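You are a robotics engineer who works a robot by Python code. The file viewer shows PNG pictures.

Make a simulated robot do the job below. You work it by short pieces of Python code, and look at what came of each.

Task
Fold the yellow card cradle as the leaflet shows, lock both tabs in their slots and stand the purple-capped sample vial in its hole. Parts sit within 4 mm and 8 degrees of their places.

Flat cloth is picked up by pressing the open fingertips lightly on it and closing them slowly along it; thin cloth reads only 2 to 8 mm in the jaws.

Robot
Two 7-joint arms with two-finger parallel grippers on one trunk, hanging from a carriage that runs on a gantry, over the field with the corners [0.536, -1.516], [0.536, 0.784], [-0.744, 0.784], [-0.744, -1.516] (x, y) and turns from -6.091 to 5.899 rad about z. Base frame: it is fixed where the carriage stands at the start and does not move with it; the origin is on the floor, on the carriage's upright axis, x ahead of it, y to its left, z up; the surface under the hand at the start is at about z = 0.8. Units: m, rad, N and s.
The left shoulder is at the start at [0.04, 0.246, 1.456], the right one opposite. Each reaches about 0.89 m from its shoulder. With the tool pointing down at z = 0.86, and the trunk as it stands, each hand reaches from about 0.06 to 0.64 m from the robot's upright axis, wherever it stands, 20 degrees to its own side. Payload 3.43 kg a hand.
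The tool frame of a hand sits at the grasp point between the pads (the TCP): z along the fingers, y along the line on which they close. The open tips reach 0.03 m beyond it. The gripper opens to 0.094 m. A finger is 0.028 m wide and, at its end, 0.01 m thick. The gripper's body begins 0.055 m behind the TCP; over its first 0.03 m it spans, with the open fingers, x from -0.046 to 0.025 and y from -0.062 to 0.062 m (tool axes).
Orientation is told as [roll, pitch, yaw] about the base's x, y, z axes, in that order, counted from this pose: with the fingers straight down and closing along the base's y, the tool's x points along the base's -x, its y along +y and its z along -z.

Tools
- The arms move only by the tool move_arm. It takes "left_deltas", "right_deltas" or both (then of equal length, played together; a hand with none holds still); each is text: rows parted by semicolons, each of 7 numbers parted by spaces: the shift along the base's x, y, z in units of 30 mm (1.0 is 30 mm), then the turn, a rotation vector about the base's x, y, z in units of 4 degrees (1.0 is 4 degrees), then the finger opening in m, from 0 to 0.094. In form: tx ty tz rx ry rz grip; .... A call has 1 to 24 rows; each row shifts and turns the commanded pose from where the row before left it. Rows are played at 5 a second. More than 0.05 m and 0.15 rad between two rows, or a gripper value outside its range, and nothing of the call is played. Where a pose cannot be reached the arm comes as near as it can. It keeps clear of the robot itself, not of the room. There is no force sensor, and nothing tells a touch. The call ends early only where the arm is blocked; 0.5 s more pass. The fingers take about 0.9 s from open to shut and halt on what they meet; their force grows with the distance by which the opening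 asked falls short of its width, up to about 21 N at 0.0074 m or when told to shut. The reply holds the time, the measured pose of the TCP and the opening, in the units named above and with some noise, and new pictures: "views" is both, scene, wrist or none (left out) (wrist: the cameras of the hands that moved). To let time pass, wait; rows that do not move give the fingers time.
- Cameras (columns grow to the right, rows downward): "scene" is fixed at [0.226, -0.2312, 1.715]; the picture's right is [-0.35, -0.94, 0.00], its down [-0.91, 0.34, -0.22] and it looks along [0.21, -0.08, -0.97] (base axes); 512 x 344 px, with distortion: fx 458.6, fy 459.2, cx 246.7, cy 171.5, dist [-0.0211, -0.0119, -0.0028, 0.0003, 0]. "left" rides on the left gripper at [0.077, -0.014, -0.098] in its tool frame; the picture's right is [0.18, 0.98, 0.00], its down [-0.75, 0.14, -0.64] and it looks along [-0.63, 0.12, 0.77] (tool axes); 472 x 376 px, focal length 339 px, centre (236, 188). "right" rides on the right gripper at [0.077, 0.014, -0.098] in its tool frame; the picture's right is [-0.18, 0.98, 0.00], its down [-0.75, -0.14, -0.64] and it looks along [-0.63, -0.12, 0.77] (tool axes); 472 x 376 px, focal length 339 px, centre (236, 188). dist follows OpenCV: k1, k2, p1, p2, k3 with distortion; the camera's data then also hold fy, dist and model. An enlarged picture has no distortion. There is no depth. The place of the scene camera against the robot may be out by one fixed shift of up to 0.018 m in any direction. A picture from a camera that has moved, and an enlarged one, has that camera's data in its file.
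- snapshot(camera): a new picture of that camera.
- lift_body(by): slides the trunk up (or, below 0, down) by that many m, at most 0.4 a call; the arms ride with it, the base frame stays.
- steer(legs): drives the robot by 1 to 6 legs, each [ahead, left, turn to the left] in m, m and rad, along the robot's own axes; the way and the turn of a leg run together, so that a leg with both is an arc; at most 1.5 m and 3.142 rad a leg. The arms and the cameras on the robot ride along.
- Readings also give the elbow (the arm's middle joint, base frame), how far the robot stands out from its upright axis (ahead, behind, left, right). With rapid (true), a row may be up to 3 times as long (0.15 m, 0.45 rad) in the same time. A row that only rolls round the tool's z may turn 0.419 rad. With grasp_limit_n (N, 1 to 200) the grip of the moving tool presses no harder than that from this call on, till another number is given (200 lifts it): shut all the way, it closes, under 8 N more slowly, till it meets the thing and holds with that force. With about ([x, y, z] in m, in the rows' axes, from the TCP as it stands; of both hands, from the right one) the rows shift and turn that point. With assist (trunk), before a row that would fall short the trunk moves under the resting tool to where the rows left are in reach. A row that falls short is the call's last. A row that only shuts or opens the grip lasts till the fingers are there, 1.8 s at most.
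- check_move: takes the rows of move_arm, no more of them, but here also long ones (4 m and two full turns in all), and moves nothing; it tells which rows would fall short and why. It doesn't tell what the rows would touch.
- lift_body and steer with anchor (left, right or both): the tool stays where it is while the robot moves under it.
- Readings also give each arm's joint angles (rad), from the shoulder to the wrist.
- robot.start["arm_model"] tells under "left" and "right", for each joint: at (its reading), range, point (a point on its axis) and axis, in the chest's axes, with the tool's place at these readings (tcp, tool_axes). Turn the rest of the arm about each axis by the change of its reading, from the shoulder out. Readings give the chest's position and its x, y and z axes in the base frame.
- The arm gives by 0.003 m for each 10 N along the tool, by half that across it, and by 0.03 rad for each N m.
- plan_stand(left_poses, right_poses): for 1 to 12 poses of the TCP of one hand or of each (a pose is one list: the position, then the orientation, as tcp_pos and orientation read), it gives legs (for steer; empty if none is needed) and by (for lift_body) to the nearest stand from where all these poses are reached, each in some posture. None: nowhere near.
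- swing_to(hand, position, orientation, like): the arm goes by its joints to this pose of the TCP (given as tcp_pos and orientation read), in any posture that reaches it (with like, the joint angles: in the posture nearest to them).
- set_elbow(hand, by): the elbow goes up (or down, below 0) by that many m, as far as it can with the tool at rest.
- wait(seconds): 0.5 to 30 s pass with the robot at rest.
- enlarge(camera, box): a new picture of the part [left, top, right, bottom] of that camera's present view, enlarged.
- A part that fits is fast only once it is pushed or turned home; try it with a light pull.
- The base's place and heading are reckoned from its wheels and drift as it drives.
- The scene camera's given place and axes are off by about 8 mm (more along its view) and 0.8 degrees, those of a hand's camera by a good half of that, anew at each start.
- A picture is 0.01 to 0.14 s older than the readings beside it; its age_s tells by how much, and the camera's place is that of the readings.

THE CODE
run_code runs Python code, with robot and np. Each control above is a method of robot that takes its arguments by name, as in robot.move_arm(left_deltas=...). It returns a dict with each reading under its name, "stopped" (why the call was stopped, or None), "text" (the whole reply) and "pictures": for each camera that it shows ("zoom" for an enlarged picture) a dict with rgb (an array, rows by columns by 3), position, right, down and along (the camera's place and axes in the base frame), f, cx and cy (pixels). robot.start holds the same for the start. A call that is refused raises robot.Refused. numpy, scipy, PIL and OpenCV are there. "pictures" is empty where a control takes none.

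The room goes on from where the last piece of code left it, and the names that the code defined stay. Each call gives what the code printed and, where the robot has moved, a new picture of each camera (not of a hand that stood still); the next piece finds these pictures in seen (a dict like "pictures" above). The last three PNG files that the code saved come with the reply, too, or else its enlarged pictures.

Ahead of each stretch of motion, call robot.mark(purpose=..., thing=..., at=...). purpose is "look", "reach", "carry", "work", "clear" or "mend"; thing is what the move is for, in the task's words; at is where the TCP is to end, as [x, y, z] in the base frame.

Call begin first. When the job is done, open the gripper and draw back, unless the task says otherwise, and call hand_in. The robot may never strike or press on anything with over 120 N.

Request:
begin()

```text
The code runs in /workdir/runs/start0.
t: 0.0
left_tcp_pos: [0.525, -0.0455, 1.1063]
left_orientation: [0.001, 0.0, -0.001]
left_grip_width: 0.0939
left_joint angles: [0.592, -0.241, -0.632, 1.307, 0.464, -1.958, 0.216]
left_elbow: [0.2413, 0.1474, 1.1995]
right_tcp_pos: [0.3212, -0.4273, 1.1373]
right_orientation: [-0.001, 0.0, 0.001]
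right_grip_width: 0.0941
right_joint angles: [-0.426, 1.953, -0.007, 2.218, -1.0, 0.017, 2.306]
right_elbow: [0.1193, -0.5611, 1.5595]
trunk travel left (down, up): [-0.609, 0.172]
robot x, y, heading: [0.0006, -0.0016, -0.002]
stands out: [0.572, 0.094, 0.316, 0.643]
chest position: [-0.001, -0.0004, 1.4571]
chest axes: [[1.0, 0.0, 0.0], [0.0, 1.0, 0.0], [0.0, 0.0, 1.0]]
at 0 s; pictures: scene, right, left
```

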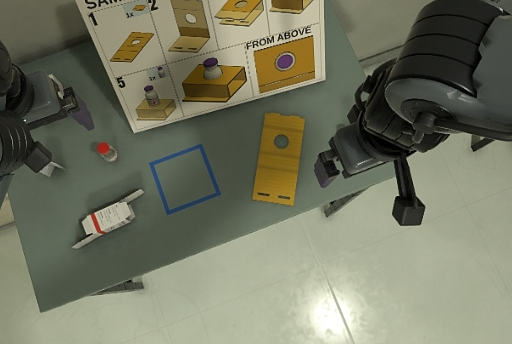

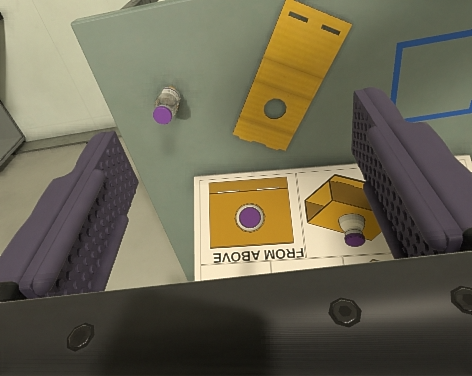

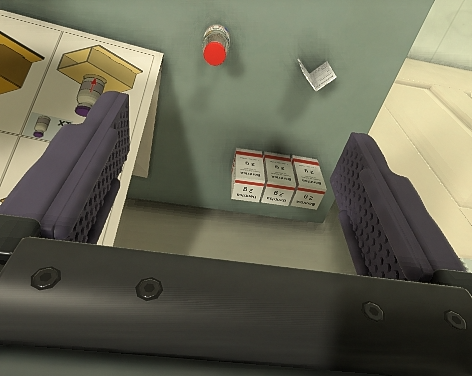

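```python
import json
from PIL import Image
print(robot.start.keys())
for k,v in robot.start.items():
    if k not in ('pictures','text'): print(k, v)
for c,p in robot.start['pictures'].items():
    print(c,{k:(v if k!='rgb' else v.shape) for k,v in p.items()})
def save(p,name,scale=1):
    im=Image.fromarray(np.asarray(p['rgb']).astype(np.uint8))
    if scale!=1: im=im.resize((int(im.width*scale),int(im.height*scale)),Image.LANCZOS)
    im.save(name)
r=robot.enlarge(camera='scene',box=[70,0,340,140]); z1=r['pictures']['zoom']; save(z1,'z1.png')
print({k:(v if k!='rgb' else v.shape) for k,v in z1.items()})
r=robot.enlarge(camera='scene',box=[220,100,340,220]); z2=r['pictures']['zoom']; save(z2,'z2.png')
r=robot.enlarge(camera='right',box=[130,0,370,160]); z3=r['pictures']['zoom']; save(z3,'z3.png')
```

```text
dict_keys(['stopped', 'text', 't', 'left_tcp_pos', 'left_orientation', 'left_grip_width', 'left_joint angles', 'left_elbow', 'right_tcp_pos', 'right_orientation', 'right_grip_width', 'right_joint angles', 'right_elbow', 'trunk travel left (down, up)', 'robot x, y, heading', 'stands out', 'chest position', 'chest axes', 'pictures', 'arm_model'])
stopped None
t 0.0
left_tcp_pos [0.525, -0.0455, 1.1063]
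left_orientation [0.001, 0.0, -0.001]
left_grip_width 0.0939
left_joint angles [0.592, -0.241, -0.632, 1.307, 0.464, -1.958, 0.216]
left_elbow [0.2413, 0.1474, 1.1995]
right_tcp_pos [0.3212, -0.4273, 1.1373]
right_orientation [-0.001, 0.0, 0.001]
right_grip_width 0.0941
right_joint angles [-0.426, 1.953, -0.007, 2.218, -1.0, 0.017, 2.306]
right_elbow [0.1193, -0.5611, 1.5595]
trunk travel left (down, up) [-0.609, 0.172]
robot x, y, heading [0.0006, -0.0016, -0.002]
stands out [0.572, 0.094, 0.316, 0.643]
chest position [-0.001, -0.0004, 1.4571]
chest axes [[1.0, 0.0, 0.0], [0.0, 1.0, 0.0], [0.0, 0.0, 1.0]]
arm_model {'left': {'at': [0.59219, -0.2412, -0.63146, 1.30725, 0.46478, -1.95843, 0.21677], 'range': [[-1.15192, 2.96706], [-0.40143, 2.56563], [-2.56563, 2.56563], [0.03491, 2.51327], [-1.46608, 1.46608], [-2.00713, 2.00713], [-3.00197, 3.00197]], 'point': [[0.04, 0.1732, 0.0], [0.04, 0.2462, 0.0], [0.0951, 0.2219, -0.0819], [0.2421, 0.1473, -0.2552], [0.4551, -0.0295, -0.1885], [0.5258, -0.0451, -0.1589], [0.5258, -0.0451, -0.2139]], 'axis': [[0.0, -1.0, 0.0], [0.8297, 0.0, 0.5582], [-0.542, 0.2389, 0.8057], [-0.5975, -0.7838, -0.1695], [-0.3693, 0.0813, 0.9258], [-0.215, -0.9766, 0.0], [-0.0002, 0.0, 1.0]], 'slides': [False, False, False, False, False, False, False], 'tcp': [0.5258, -0.0451, -0.3489], 'tool_axes': [[-1.0, 0.0, -0.0002], [0.0, 1.0, 0.0], [0.0002, 0.0, -1.0]]}, 'right': {'at': [-0.42551, 1.95285, -0.00768, 2.21831, -1.0006, 0.01815, 2.30506], 'range': [[-1.15192, 2.96706], [-0.40143, 2.56563], [-2.56563, 2.56563], [0.03491, 2.51327], [-1.46608, 1.46608], [-2.00713, 2.00713], [-3.00197, 3.00197]], 'point': [[0.04, -0.1732, 0.0], [0.04, -0.2462, 0.0], [0.0556, -0.3405, 0.0345], [0.1205, -0.5607, 0.1019], [0.3202, -0.4261, -0.0501], [0.3211, -0.4271, -0.1283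], [0.3211, -0.427, -0.1833]], 'axis': [[0.0, -1.0, 0.0], [-0.9108, 0.0, 0.4129], [0.1539, -0.9279, 0.3395], [0.3901, 0.3727, 0.8419], [0.6703, -0.7418, 0.0178], [0.742, 0.6705, 0.0005], [0.0002, 0.0006, -1.0]], 'slides': [False, False, False, False, False, False, False], 'tcp': [0.3212, -0.427, -0.3183], 'tool_axes': [[-1.0, -0.0006, -0.0002], [-0.0006, 1.0, 0.0006], [0.0002, 0.0006, -1.0]]}}
scene {'position': array([ 0.226 , -0.2312,  1.715 ]), 'right': array([-0.3514, -0.9362,  0.    ]), 'down': array([-0.9127,  0.3425, -0.223 ]), 'along': array([ 0.2088, -0.0784, -0.9748]), 'f': 458.6, 'cx': 246.7, 'cy': 171.5, 'fy': 459.2, 'dist': array([-0.0211, -0.0119, -0.0028,  0.0003,  0.    ]), 'model': 'radial', 'age_s': 0.085, 'rgb': (344, 512, 3)}
right {'position': array([ 0.2443, -0.4135,  1.234 ]), 'right': array([1.832e-01, 9.831e-01, 7.000e-04]), 'down': array([ 0.7527, -0.1407,  0.6433]), 'along': array([ 0.6324, -0.1173, -0.7657]), 'f': 338.6, 'cx': 236.0, 'cy': 188.0, 'age_s': 0.019, 'rgb': (376, 472, 3)}
left {'position': array([ 0.4488, -0.06  ,  1.2059]), 'right': array([-1.845e-01,  9.828e-01,  7.000e-04]), 'down': array([0.7535, 0.1409, 0.6421]), 'along': array([ 0.6311,  0.119 , -0.7666]), 'f': 338.6, 'cx': 236.0, 'cy': 188.0, 'age_s': 0.038, 'rgb': (376, 472, 3)}
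{'position': array([ 0.226 , -0.2312,  1.715 ]), 'right': array([-0.3514, -0.9362,  0.    ]), 'down': array([-0.9127,  0.3425, -0.223 ]), 'along': array([ 0.2088, -0.0784, -0.9748]), 'f': 866.0, 'cx': 335.4, 'cy': 346.8, 'age_s': 0.085, 'rgb': (346, 512, 3)}
at 0 s; pictures: z1.png, z2.png, z3.png
```

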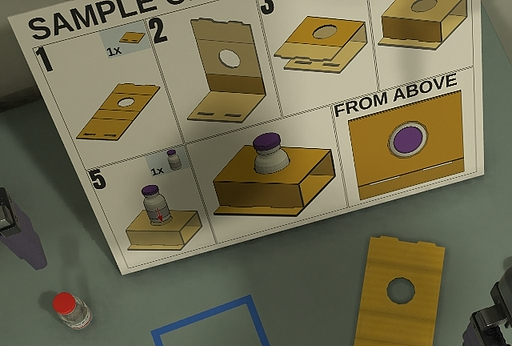

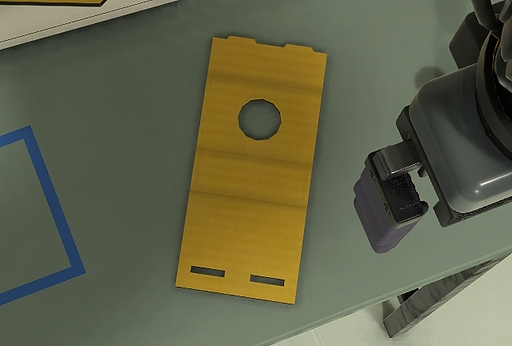

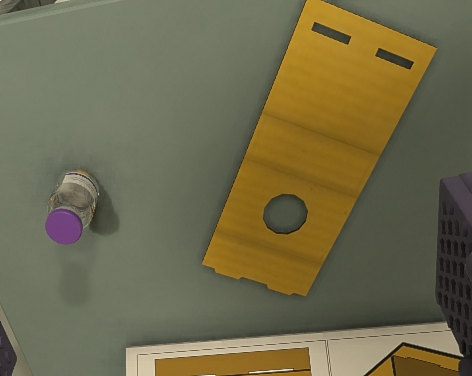

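```python
r=robot.enlarge(camera='scene',box=[150,0,250,66]); save(r['pictures']['zoom'],'z1.png',2)
r=robot.enlarge(camera='scene',box=[205,0,330,66]); save(r['pictures']['zoom'],'z2.png',2)
r=robot.enlarge(camera='scene',box=[165,30,335,125]); save(r['pictures']['zoom'],'z3.png',2)
```

```text
at 0 s; pictures: z1.png, z2.png, z3.png
```

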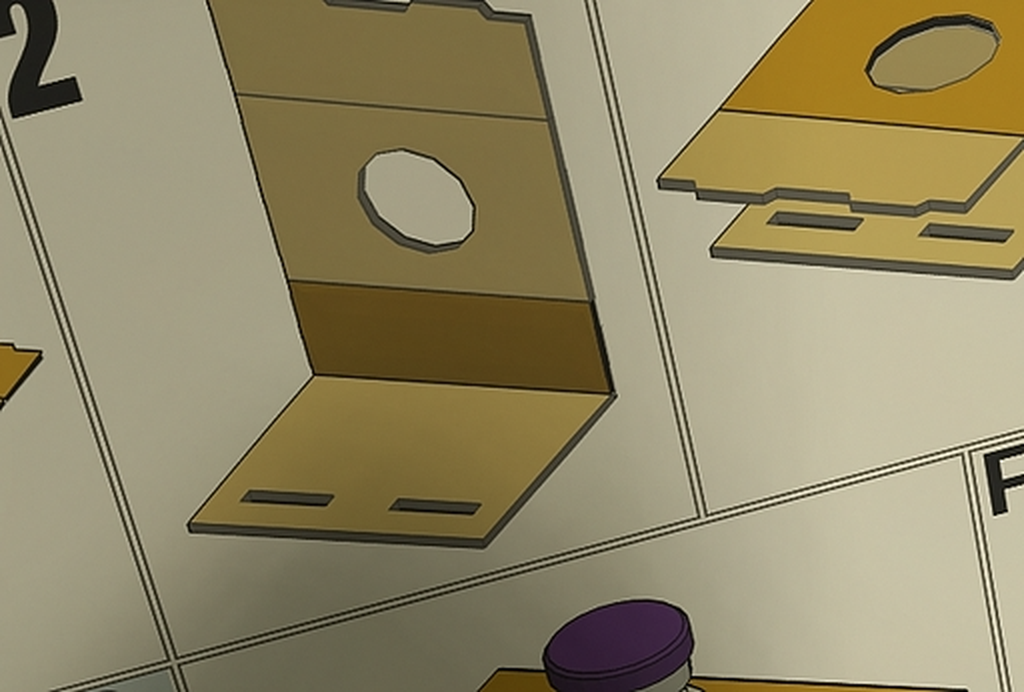

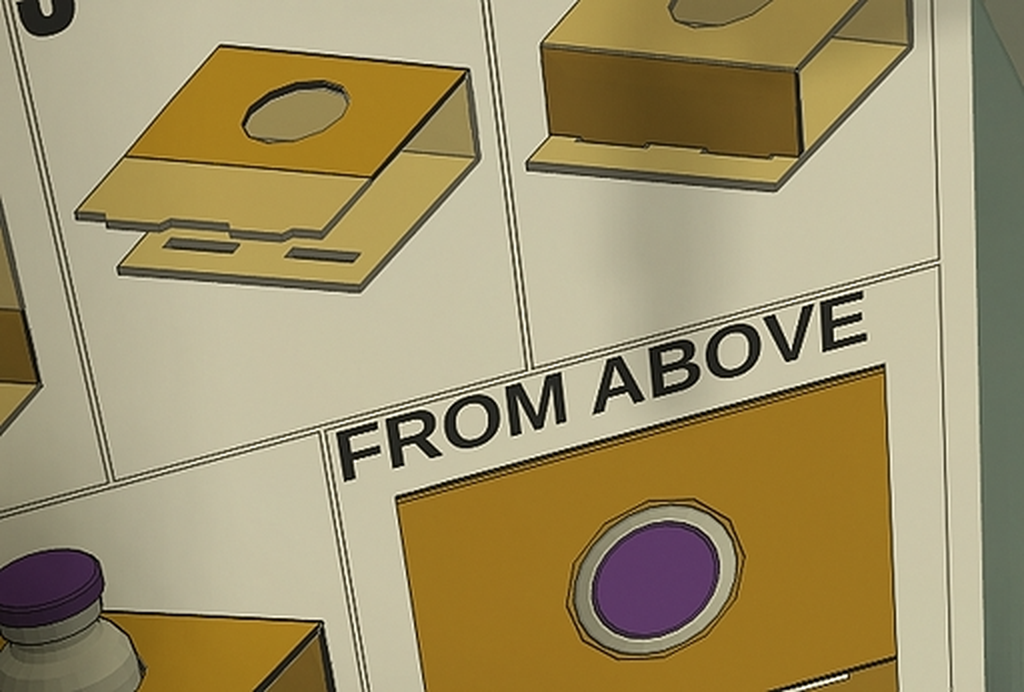

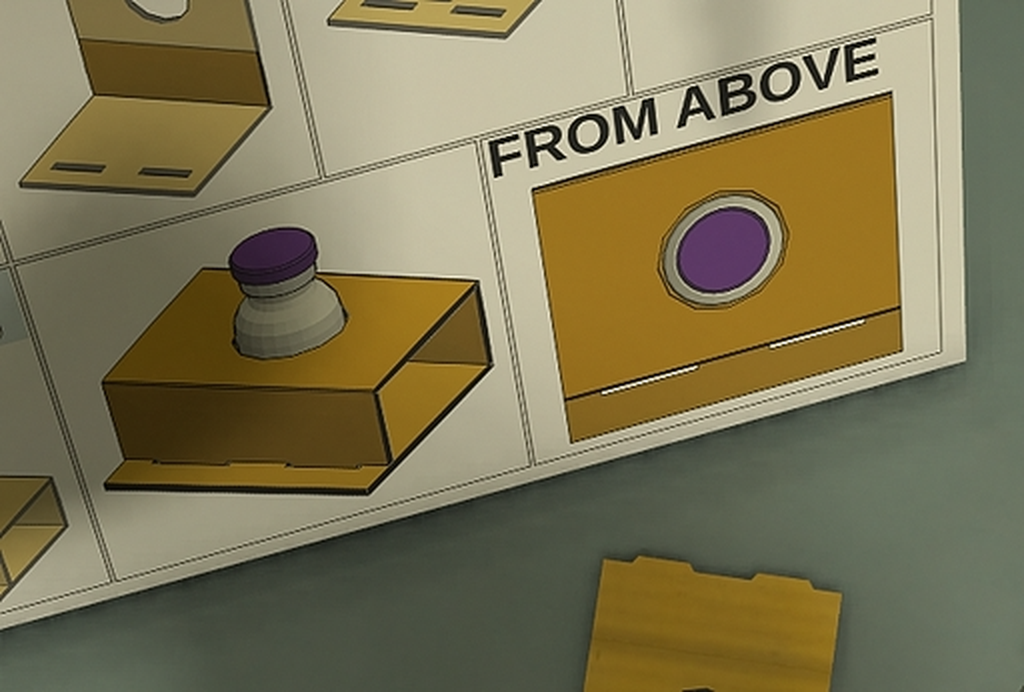

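```python
r=robot.enlarge(camera='scene',box=[200,105,355,210]); zs=r['pictures']['zoom']; save(zs,'z1.png',2)
r=robot.enlarge(camera='right',box=[220,0,365,155]); zr=r['pictures']['zoom']; save(zr,'z2.png',2)
r=robot.enlarge(camera='scene',box=[70,0,190,135]); save(r['pictures']['zoom'],'z3.png',2)
for z in (zs,zr): print({k:(v if k!='rgb' else v.shape) for k,v in z.items()})
```

```text
{'position': array([ 0.226 , -0.2312,  1.715 ]), 'right': array([-0.3514, -0.9362,  0.    ]), 'down': array([-0.9127,  0.3425, -0.223 ]), 'along': array([ 0.2088, -0.0784, -0.9748]), 'f': 1510.2, 'cx': 154.4, 'cy': 218.4, 'age_s': 0.085, 'rgb': (346, 512, 3)}
{'position': array([ 0.2443, -0.4135,  1.234 ]), 'right': array([1.832e-01, 9.831e-01, 7.000e-04]), 'down': array([ 0.7527, -0.1407,  0.6433]), 'along': array([ 0.6324, -0.1173, -0.7657]), 'f': 821.3, 'cx': 98.9, 'cy': 456.1, 'age_s': 0.019, 'rgb': (376, 472, 3)}
at 0 s; pictures: z1.png, z2.png, z3.png
```

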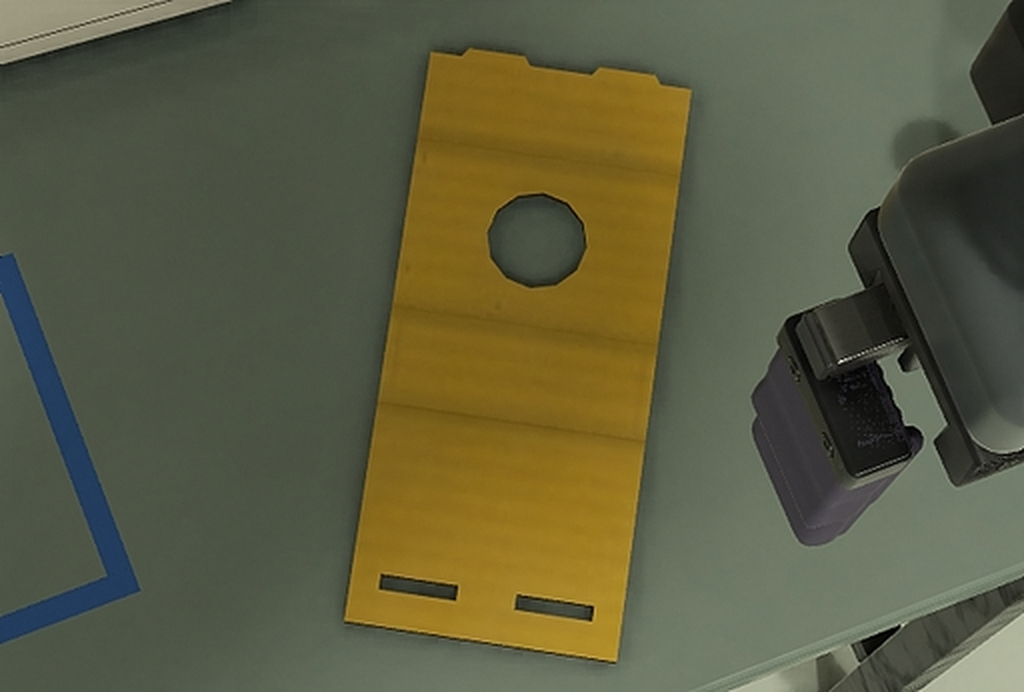

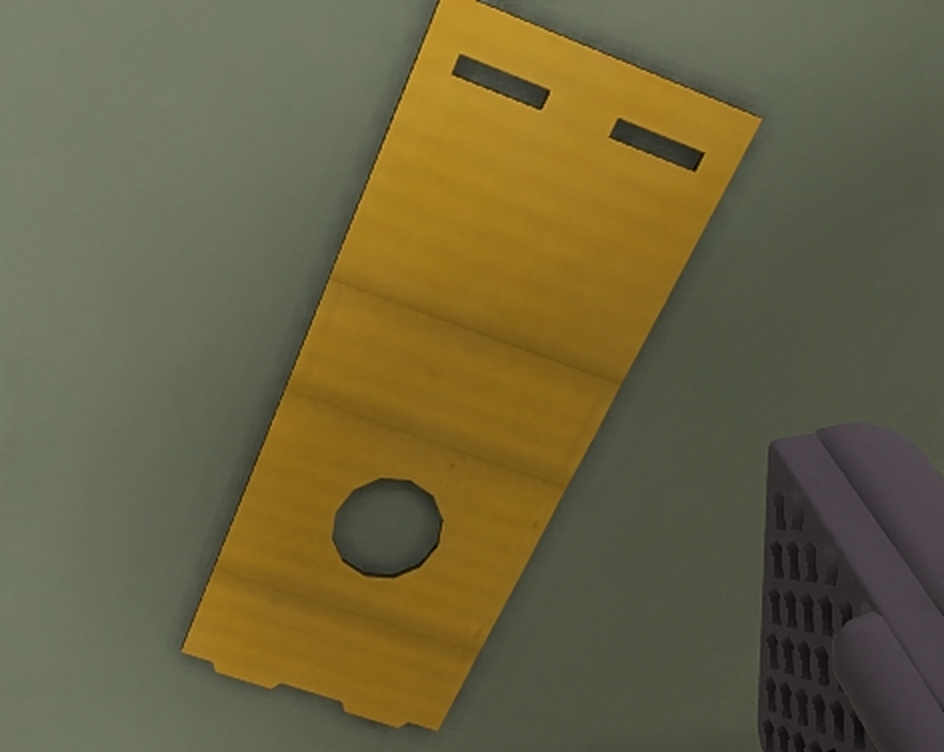

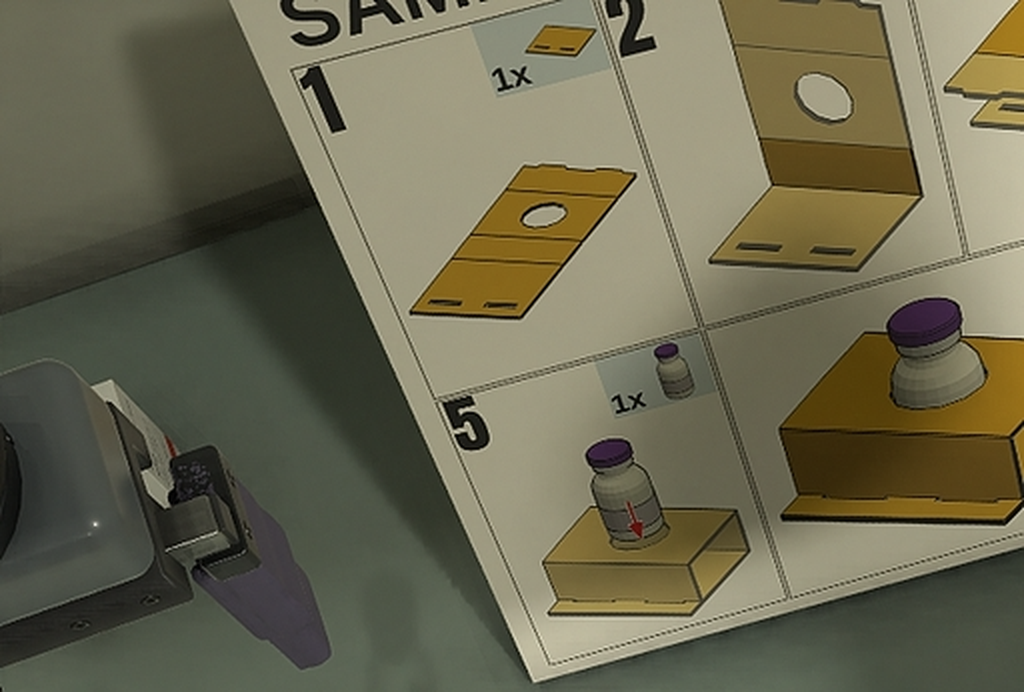

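```python
import cv2
np.set_printoptions(precision=4,suppress=True,linewidth=150)
def ray(p,u,v,s=1):
    u=(u+0.5)/s-0.5 if s!=1 else u; v=(v+0.5)/s-0.5 if s!=1 else v
    if 'dist' in p:
        K=np.array([[p['f'],0,p['cx']],[0,p.get('fy',p['f']),p['cy']],[0,0,1]])
        x,y=cv2.undistortPoints(np.array([[[u,v]]],float),K,np.array(p['dist']))[0,0]
    else:
        x=(u-p['cx'])/p['f']; y=(v-p['cy'])/p['f']
    d=p['along']+x*p['right']+y*p['down']
    return np.array(p['position']),d/np.linalg.norm(d)
def onz(p,u,v,z,s=1):
    o,d=ray(p,u,v,s); return o+d*(z-o[2])/d[2]
def tri(rs):
    A=np.zeros((3,3));b=np.zeros(3)
    for o,d in rs:
        M=np.eye(3)-np.outer(d,d);A+=M;b+=M@o
    X=np.linalg.solve(A,b)
    return X,[np.linalg.norm((np.eye(3)-np.outer(d,d))@(X-o)) for o,d in rs]
def proj(p,X,s=1):
    X=np.asarray(X)-p['position']; x=X@p['right']/(X@p['along']); y=X@p['down']/(X@p['along'])
    if 'dist' in p:
        k1,k2,p1,p2,k3=p['dist']; r2=x*x+y*y; rad=1+k1*r2+k2*r2*r2
        x,y=x*rad+2*p1*x*y+p2*(r2+2*x*x), y*rad+p1*(r2+2*y*y)+2*p2*x*y
    u=p['f']*x+p['cx']; v=p.get('fy',p['f'])*y+p['cy']
    return np.array([(u+.5)*s-.5,(v+.5)*s-.5])
prs={'baseL':((345,622),(762,119)),'farR':((691,90),(183,651)),'farL':((431,52),(438,729)),'hole':((537,240),(387,527)),
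'slotL_a':((381,574),(697,171)),'slotR_b':((594,606),(452,75)),'c1L':((379,402),(621,385)),'c1R':((645,441),(332,279))}
for k,(a,b) in prs.items():
    print(k,tri([ray(zs,*a,2),ray(zr,*b,2)]))
for z in (0.8,):
  for k,(a,b) in prs.items():
    print(k,onz(zs,*a,z,2),onz(zr,*b,z,2))
sp=robot.start['pictures']
print('red cap',tri([ray(sp['scene'],103,148),ray(sp['left'],215,53)]))
print('purple', onz(sp['right'],163,115,0.855), onz(sp['right'],171,97,0.8))
for n,uv in dict(tl=(40,312),tr=(395,177),tbr=(330,0),blue1=(150,163),blue2=(202,145),blue3=(221,195),blue4=(168,214),leafL=(133,132),leafR=(326,79),box1=(73,247),box2=(143,190)).items():
    print(n,onz(sp['scene'],*uv,0.8))
```

```text
baseL (array([ 0.3689, -0.297 ,  0.8084]), [np.float64(0.0069222869816245765), np.float64(0.006922286981624562)])
farR (array([ 0.4804, -0.4572,  0.8275]), [np.float64(0.005506432800997783), np.float64(0.005506432800997797)])
farL (array([ 0.5239, -0.3878,  0.8203]), [np.float64(0.0063185533117216105), np.float64(0.00631855331172163)])
hole (array([ 0.4558, -0.396 ,  0.8187]), [np.float64(0.006033684538021429), np.float64(0.006033684538021536)])
slotL_a (array([ 0.3781, -0.3125,  0.8099]), [np.float64(0.006491583658781), np.float64(0.006491583658780947)])
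slotR_b (array([ 0.346 , -0.3695,  0.8093]), [np.float64(0.00627029969290825), np.float64(0.006270299692908225)])
c1L (array([ 0.4271, -0.3317,  0.8149]), [np.float64(0.006740854487540248), np.float64(0.006740854487540285)])
c1R (array([ 0.3857, -0.4027,  0.8185]), [np.float64(0.006023924485413639), np.float64(0.0060239244854136806)])
baseL [ 0.3638 -0.2946  0.8   ] [ 0.378  -0.2973  0.8   ]
farR [ 0.4856 -0.4588  0.8   ] [ 0.4996 -0.4655  0.8   ]
farL [ 0.5268 -0.3857  0.8   ] [ 0.5422 -0.3918  0.8   ]
hole [ 0.4565 -0.3945  0.8   ] [ 0.47   -0.3999  0.8   ]
slotL_a [ 0.3739 -0.3103  0.8   ] [ 0.3874 -0.3129  0.8   ]
slotR_b [ 0.3416 -0.3679  0.8   ] [ 0.3542 -0.3713  0.8   ]
c1L [ 0.4249 -0.3291  0.8   ] [ 0.4397 -0.3327  0.8   ]
c1R [ 0.3842 -0.402   0.8   ] [ 0.3971 -0.4062  0.8   ]
red cap (array([ 0.5547, -0.058 ,  0.868 ]), [np.float64(0.00689510253394137), np.float64(0.006895102533941311)])
purple [ 0.4247 -0.5387  0.855 ] [ 0.4269 -0.5375  0.8   ]
tl [0.3014 0.1666 0.8   ]
tr [ 0.3043 -0.5846  0.8   ]
tbr [ 0.7247 -0.6178  0.8   ]
blue1 [ 0.5086 -0.1248  0.8   ]
blue2 [ 0.5073 -0.2378  0.8   ]
blue3 [ 0.3946 -0.239   0.8   ]
blue4 [ 0.3956 -0.1262  0.8   ]
leafL [ 0.5845 -0.1119  0.8   ]
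leafR [ 0.5524 -0.5355  0.8   ]
box1 [0.399  0.0716 0.8   ]
box2 [ 0.4598 -0.094   0.8   ]
at 0 s; pictures: none, as the robot has not moved
```

```python
r=robot.enlarge(camera='right',box=[0,110,180,310]); zf=r['pictures']['zoom']; save(zf,'z1.png',2)
r=robot.enlarge(camera='right',box=[225,85,305,160]); zc=r['pictures']['zoom']; save(zc,'z2.png',2)
r=robot.enlarge(camera='scene',box=[300,60,512,240]); zh=r['pictures']['zoom']; save(zh,'z3.png',2)
```

```text
at 0 s; pictures: z1.png, z2.png, z3.png
```

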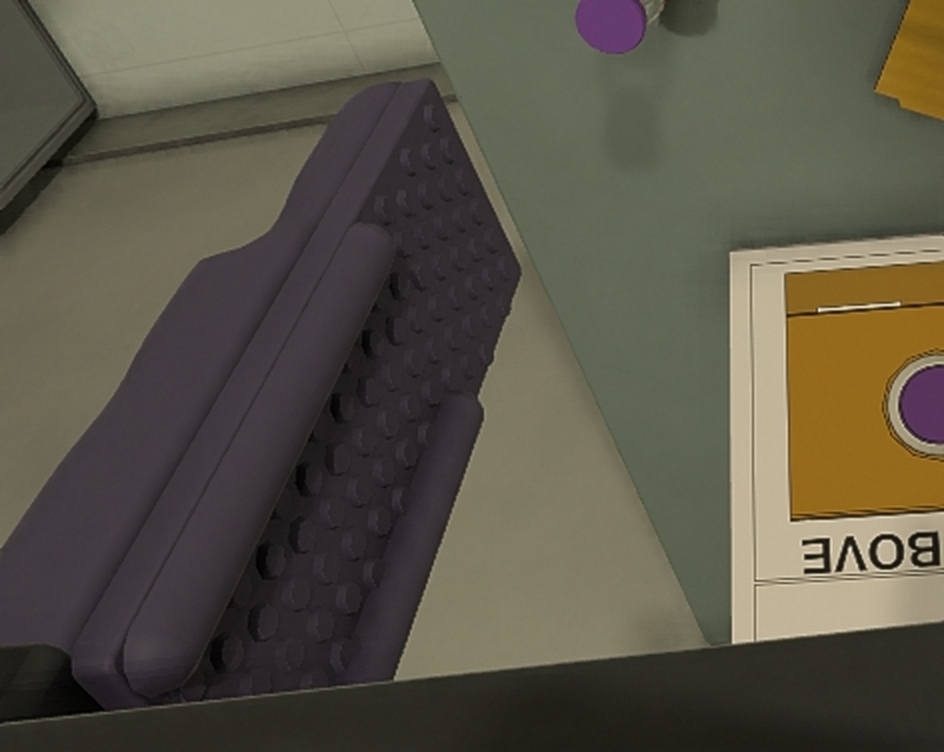

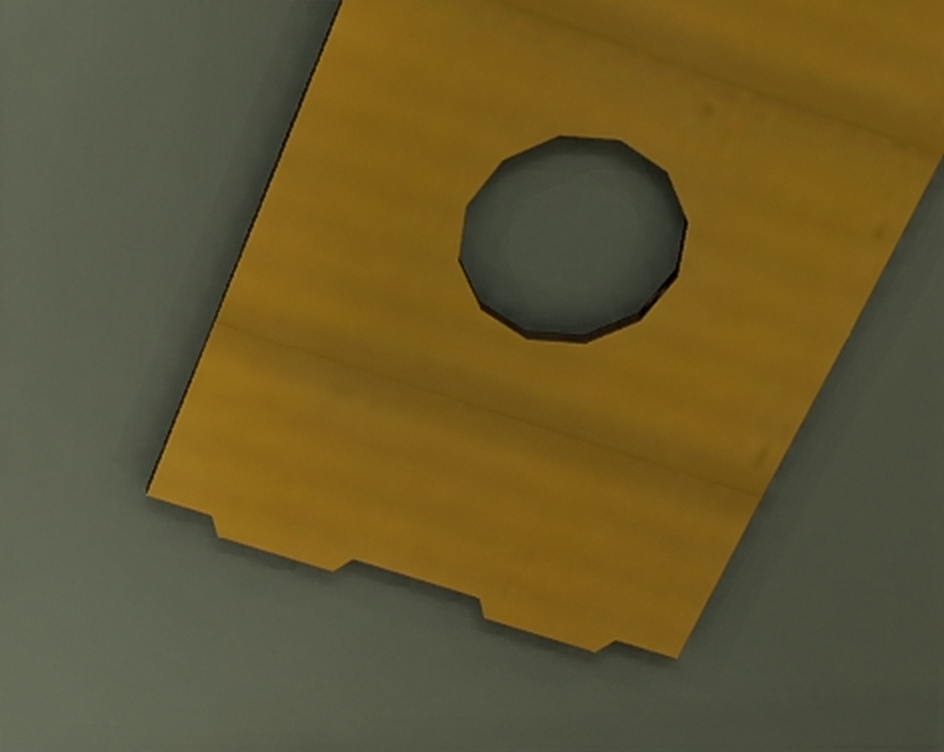

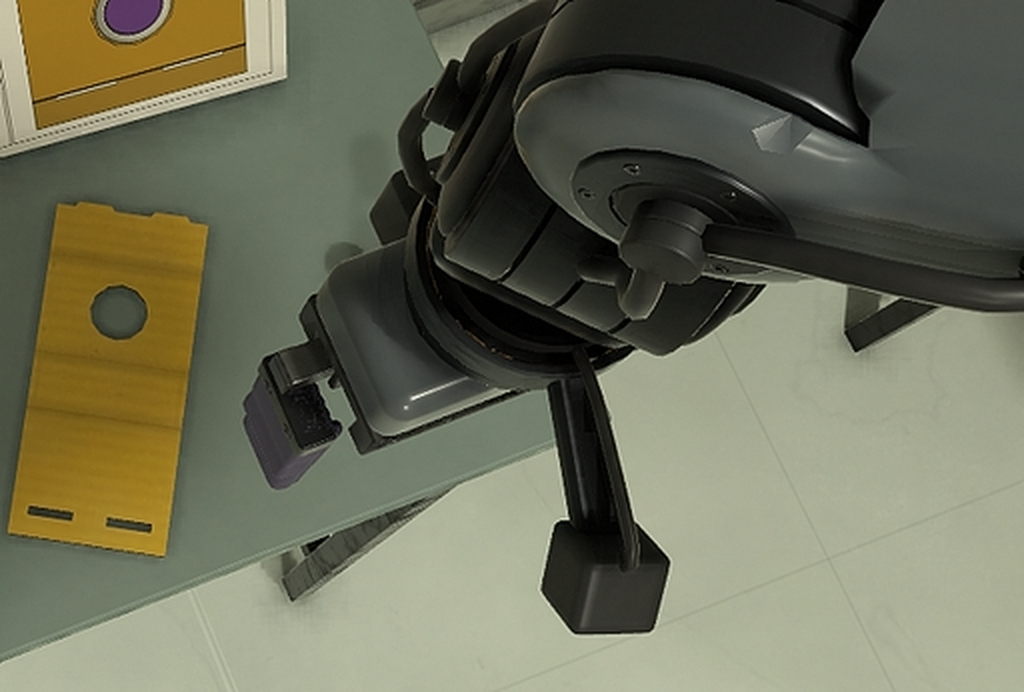

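```python
r=robot.enlarge(camera='scene',box=[0,40,150,200]); zl=r['pictures']['zoom']; save(zl,'z1.png',2)
r=robot.enlarge(camera='right',box=[275,0,355,65]); zsl=r['pictures']['zoom']; save(zsl,'z2.png',2)
r=robot.enlarge(camera='right',box=[128,70,208,135]); zv=r['pictures']['zoom']; save(zv,'z3.png',2)
```

```text
at 0 s; pictures: z1.png, z2.png, z3.png
```

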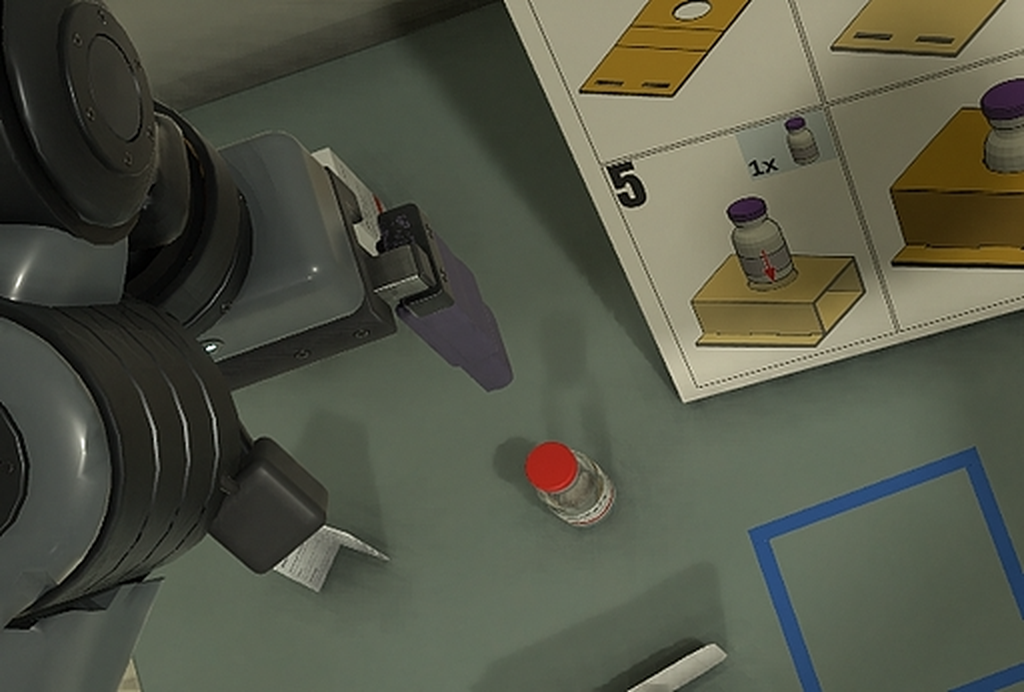

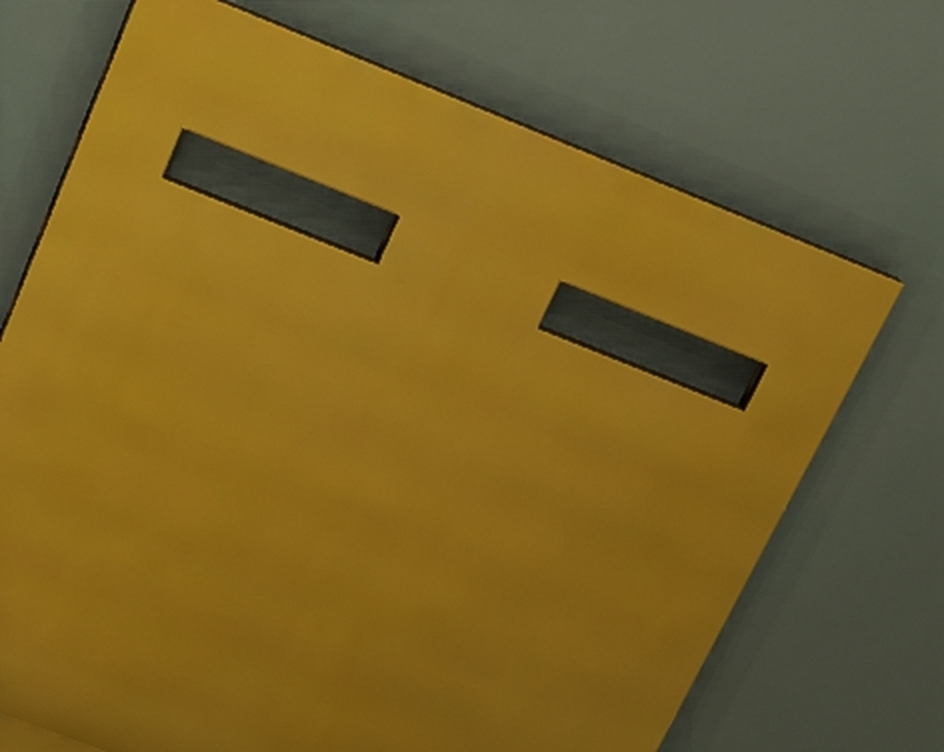

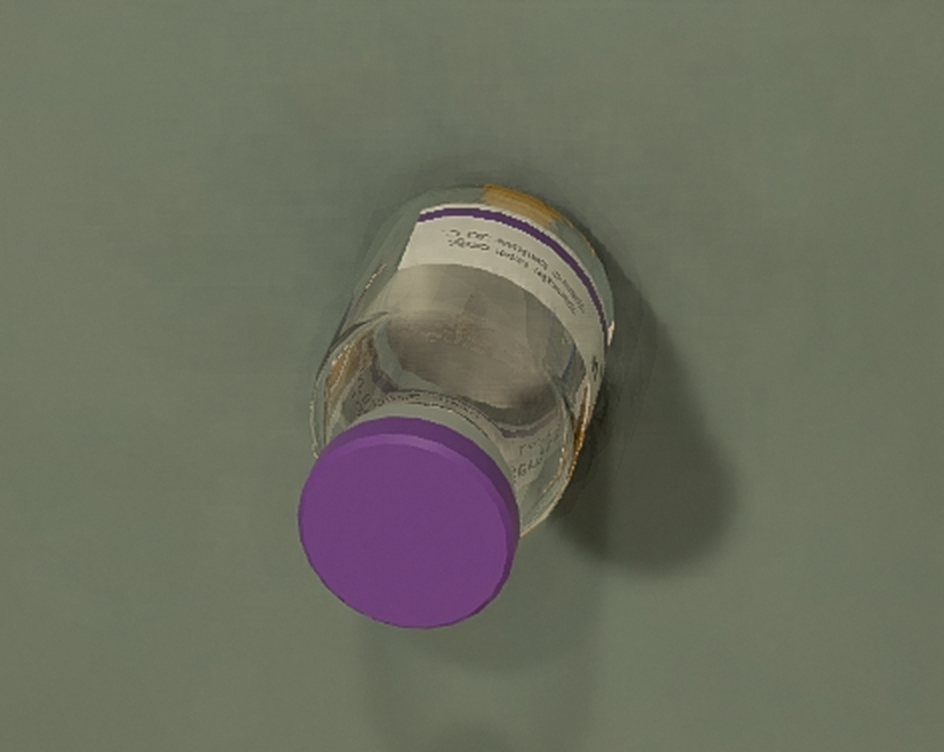

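```python
from scipy.spatial.transform import Rotation as Rot
from scipy.optimize import least_squares
ps=robot.snapshot(camera='scene')['pictures']['scene']; save(ps,'z1.png',3)
pl=robot.snapshot(camera='left')['pictures']['left']; save(pl,'z2.png',2)
pr=robot.snapshot(camera='right')['pictures']['right']; save(pr,'z3.png',2)
AM=robot.start['arm_model']
def fk(hand,q,chest=np.array([0,0,1.457]),cR=np.eye(3),full=False):
    m=AM[hand]; R=np.eye(3); t=np.zeros(3); pts=[]
    for i in range(7):
        a=np.array(m['axis'][i],float); a/=np.linalg.norm(a); p=np.array(m['point'][i])
        pts.append(cR@(R@p+t)+chest)
        Ri=Rot.from_rotvec(a*(q[i]-m['at'][i])).as_matrix(); ti=p-Ri@p
        t=R@ti+t; R=R@Ri
    P=cR@(R@np.array(m['tcp'])+t)+chest; T=cR@R@np.array(m['tool_axes']).T
    return (P,T,pts) if full else (P,T)
R0=np.diag([-1.,1,-1])
def ori2R(o): return Rot.from_euler('xyz',o).as_matrix()@R0
def R2ori(R): return Rot.from_matrix(R@R0.T).as_euler('xyz')
for h in ('left','right'):
    print(fk(h,robot.start[h+'_joint angles'],np.array(robot.start['chest position'])))
import inspect
print([a for a in dir(robot) if not a.startswith('_')])
```

```text
(array([ 0.5248, -0.0455,  1.108 ]), array([[-1.    ,  0.0018,  0.0004],
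       [ 0.0018,  1.    ,  0.0008],
       [-0.0004,  0.0008, -1.    ]]))
(array([ 0.3206, -0.4275,  1.1389]), array([[-1.    ,  0.0003,  0.0017],
       [ 0.0003,  1.    , -0.    ],
       [-0.0017, -0.    , -1.    ]]))
['Refused', 'start']
at 0 s; pictures: z1.png, z2.png, z3.png
```

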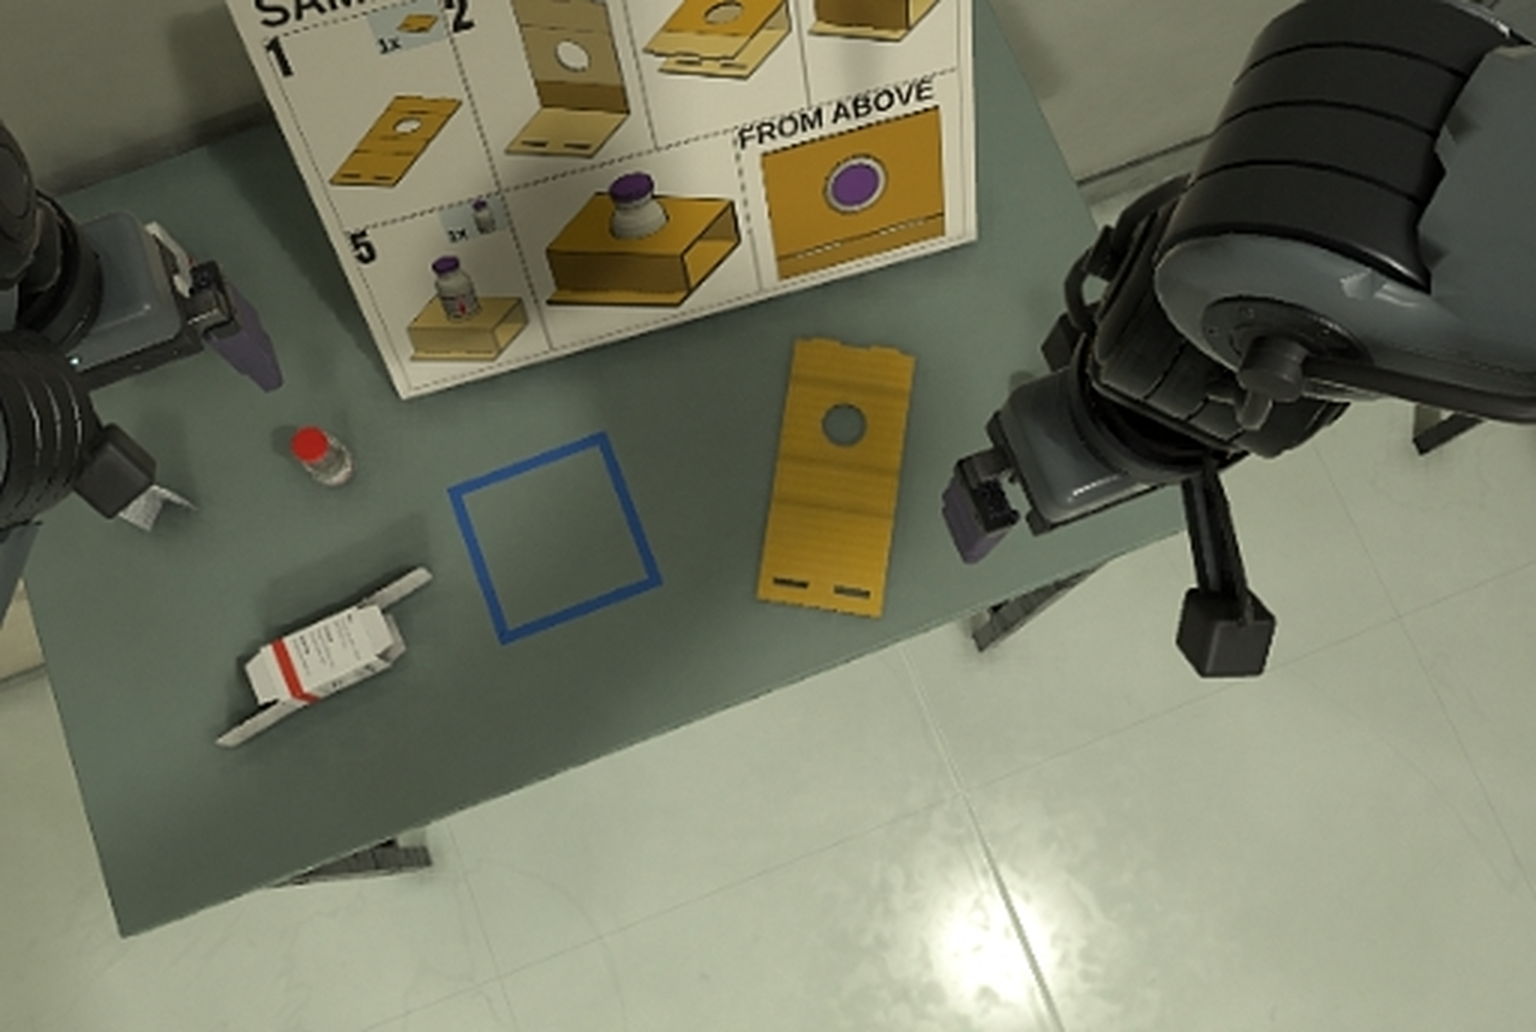

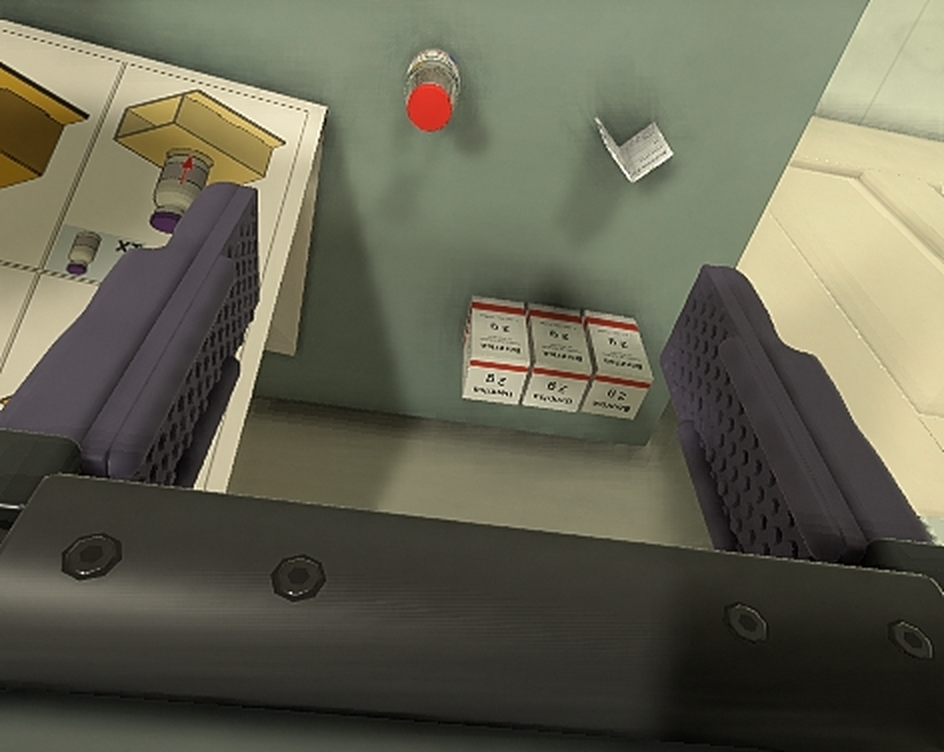

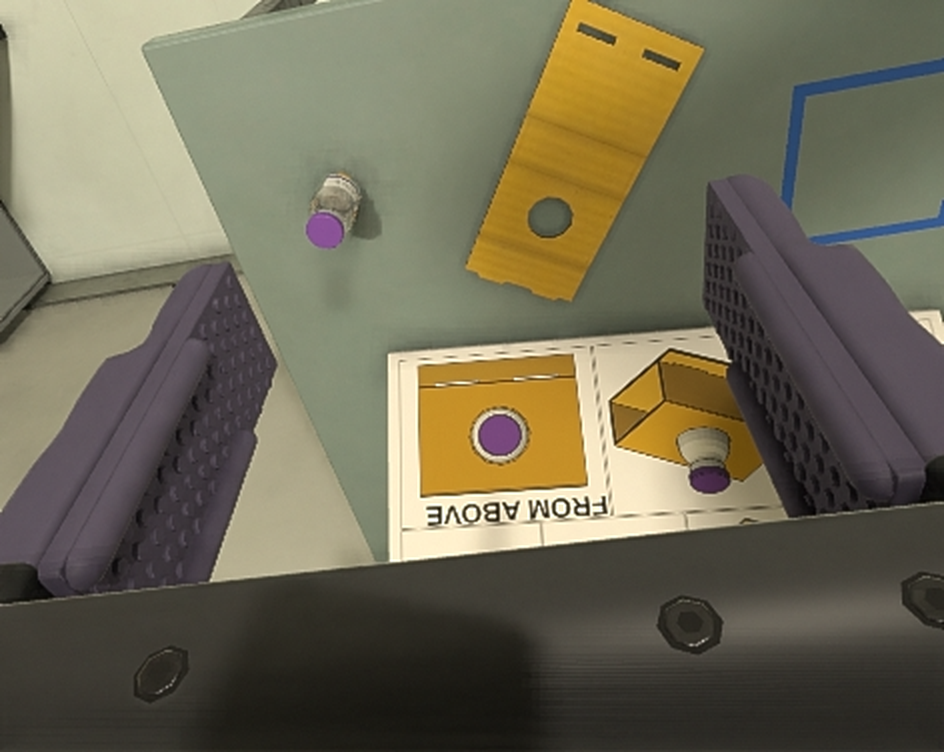

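```python
def plane(p,a,b,s):
    o,d1=ray(p,*a,s);_,d2=ray(p,*b,s);n=np.cross(d1,d2);return n/np.linalg.norm(n)
n1=plane(ps,(402,398),(226,0),3); n2=plane(ps,(976,238),(971,0),3)
d=np.cross(n1,n2); d/=np.linalg.norm(d); print('leaflet up dir',d)
n3=plane(pl,(328,107),(227,492),2); d=np.cross(n1,n3); d/=np.linalg.norm(d); print(d)
n4=plane(pr,(388,353),(388,562),2); d=np.cross(n2,n4); d/=np.linalg.norm(d); print(d)
print(tri([ray(ps,402,398,3),ray(pl,328,107,2)]), onz(pl,328,107,0.8,2))
print(tri([ray(ps,976,238,3),ray(pr,388,353,2)]), onz(pr,388,353,0.8,2))
print('back foot',onz(pl,294,355,0.8,2), 'table back', onz(pl,255,398,0.8,2),onz(pl,648,445,0.8,2))
print('table corner',onz(pr,143,46,0.8,2),onz(pr,370,0,0.8,2),onz(pr,374,560,0.8,2))
print('blue',onz(pr,794,87,0.8,2),onz(ps,662,584,0.8,3))
# fingertip corners in the hand cameras
st=robot.start
for h,p in (('right',pr),('left',pl)):
    P=np.array(st[h+'_tcp_pos']);R=ori2R(st[h+'_orientation'])
    print(h,'cam in tool',R.T@(p['position']-P))
    for sx in (1,-1):
        for sy in (1,-1):
            print(sx,sy,proj(p,P+R@np.array([sx*0.014,sy*0.047,0.03]),2))
```

```text
leaflet up dir [-0.4998  0.0361 -0.8654]
[-0.4892  0.0376 -0.8714]
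[ 0.5766 -0.0764  0.8134]
(array([ 0.5841, -0.1152,  0.8149]), [np.float64(0.006119712688835132), np.float64(0.006119712688835121)]) [ 0.5959 -0.1183  0.8   ]
(array([ 0.545 , -0.5302,  0.8256]), [np.float64(0.004926203437676822), np.float64(0.004926203437676703)]) [ 0.5656 -0.543   0.8   ]
back foot [ 0.787  -0.1345  0.8   ] table back [ 0.8372 -0.1645  0.8   ] [0.8304 0.1645 0.8   ]
table corner [ 0.315  -0.6253  0.8   ] [ 0.3162 -0.4861  0.8   ] [ 0.8384 -0.6325  0.8   ]
blue [ 0.4102 -0.2426  0.8   ] [ 0.3964 -0.2382  0.8   ]
right cam in tool [ 0.0769  0.0138 -0.0967]
1 1 [696.799  178.3378]
1 -1 [244.8932 256.3508]
-1 1 [693.6216 296.375 ]
-1 -1 [291.4321 357.7995]
left cam in tool [ 0.0762 -0.0145 -0.0996]
1 1 [699.4821 248.3616]
1 -1 [254.1088 170.5152]
-1 1 [653.4694 349.5212]
-1 -1 [256.3485 288.1141]
at 0 s; pictures: none, as the robot has not moved
```

```python
import time
Z=np.array([0,0,1.])
class CF:
    def __init__(s,o,ang):
        s.o=np.array(o,float); s.ang=ang; s.u=np.array([np.cos(ang),np.sin(ang),0]); s.v=np.array([-np.sin(ang),np.cos(ang),0])
    def P(s,u,v,z): return s.o+(u*s.u+v*s.v+z*Z)/1000
    def inv(s,X):
        d=(np.asarray(X)-s.o)*1000; return np.array([d@s.u,d@s.v,d[2]])
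    def R(s,tilt,flip=False):
        a=np.radians(tilt); z=-(np.sin(a)*s.u+np.cos(a)*Z); y=-s.v if flip else s.v
        return np.column_stack([np.cross(y,z),y,z])
    def pose(s,u,v,z,tilt,flip=False):  # u,v,z of the fingertips' centre
        R=s.R(tilt,flip); return s.P(u,v,z)-0.03*R[:,2],R
C=CF([0.418,-0.3695,0.8],np.radians(-29.6))
def fkJ(hand,q,chest,cR):
    m=AM[hand]; R=np.eye(3); t=np.zeros(3); pts=[];axs=[]
    for i in range(7):
        a=np.array(m['axis'][i],float); a/=np.linalg.norm(a); p=np.array(m['point'][i])
        pts.append(cR@(R@p+t)+chest); axs.append(cR@R@a)
        Ri=cv2.Rodrigues(a*(q[i]-m['at'][i]))[0]; t=R@(p-Ri@p)+t; R=R@Ri
    P=cR@(R@np.array(m['tcp'])+t)+chest; T=cR@R@np.array(m['tool_axes']).T
    pts=np.array(pts);axs=np.array(axs)
    J=np.vstack([np.cross(axs,P-pts).T,axs.T])
    return P,T,pts,J
def ik(hand,P,R,q0,chest,cR,it=60,ns=0.15):
    rg=np.array(AM[hand]['range']); mid=rg.mean(1); half=(rg[:,1]-rg[:,0])/2; q=np.array(q0,float)
    for k in range(it):
        p,T,pts,J=fkJ(hand,q,chest,cR)
        e=np.r_[P-p,0.3*cv2.Rodrigues(R@T.T)[0].ravel()]; J=J.copy(); J[3:]*=0.3
        Ji=J.T@np.linalg.inv(J@J.T+1e-4*np.eye(6))
        x=(q-mid)/half; g=-x**5/half
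        dq=Ji@e+(ns if k<it-8 else 0)*(np.eye(7)-Ji@J)@g
        dq*=min(1,0.3/np.abs(dq).max()) if np.abs(dq).max()>0 else 1
        q=np.clip(q+dq,rg[:,0],rg[:,1])
    p,T,pts,J=fkJ(hand,q,chest,cR)
    err=np.linalg.norm(P-p)+0.3*np.linalg.norm(cv2.Rodrigues(R@T.T)[0])
    return q,err,np.min(np.minimum(q-rg[:,0],rg[:,1]-q)),pts
def Rz(a): return Rot.from_euler('z',a).as_matrix()
PA=[C.pose(16,0,0,10),C.pose(14,0,9,-30),C.pose(0,0,16,-78),C.pose(-72,0,28,15),C.pose(-66,0,24,-30),C.pose(-55,0,19,-75)]
PB=[C.pose(0,0,55,55,True),C.pose(-20,0,45,0,True),C.pose(-25,0,18,-60,True),C.pose(-5,0,50,0,True),C.pose(-3,0,14,50,True)]
qL0=[0.3,0.4,-0.3,1.4,0,-0.8,0]; qR0=[0.3,0.4,0.3,1.4,0,0.8,0]
t0=time.time();res=[]
for psi in (0,30,60):
  for dist in (0.25,0.35,0.45):
    for side in (-0.1,0,0.1):
      for cz in (1.457,1.33):
        cR=Rz(np.radians(psi)); ch=C.o-cR@np.array([dist,side,0]); ch[2]=cz
        out=[]
        for hand,PP,q in (('left',PA,qL0),('right',PB,qR0)):
            em=0;mm=9
            for P,R in PP:
                q,e,m,pts=ik(hand,P,R,q,ch,cR,it=30); em=max(em,e);mm=min(mm,m)
            out+= [em,mm]
        res.append((psi,dist,side,cz,ch[0],ch[1],*out))
res=np.array(res); print(time.time()-t0)
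ok=res[(res[:,6]<0.003)&(res[:,8]<0.003)]
print(ok[np.argsort(-np.minimum(ok[:,7],ok[:,9]))][:25]); print(len(ok))
```

```text
18.880627393722534
[[ 0.      0.25    0.      1.457   0.168  -0.3695  0.      0.3206  0.      0.1123]
 [30.      0.35   -0.1     1.457   0.0649 -0.4579  0.      0.0402  0.      0.1317]
 [ 0.      0.35   -0.1     1.457   0.068  -0.2695  0.      0.0254  0.      0.0526]
 [ 0.      0.25   -0.1     1.457   0.168  -0.2695  0.      0.1555  0.      0.0172]
 [60.      0.25   -0.1     1.457   0.2064 -0.536   0.      0.2203  0.      0.0136]]
5
at 0 s; pictures: none, as the robot has not moved
```

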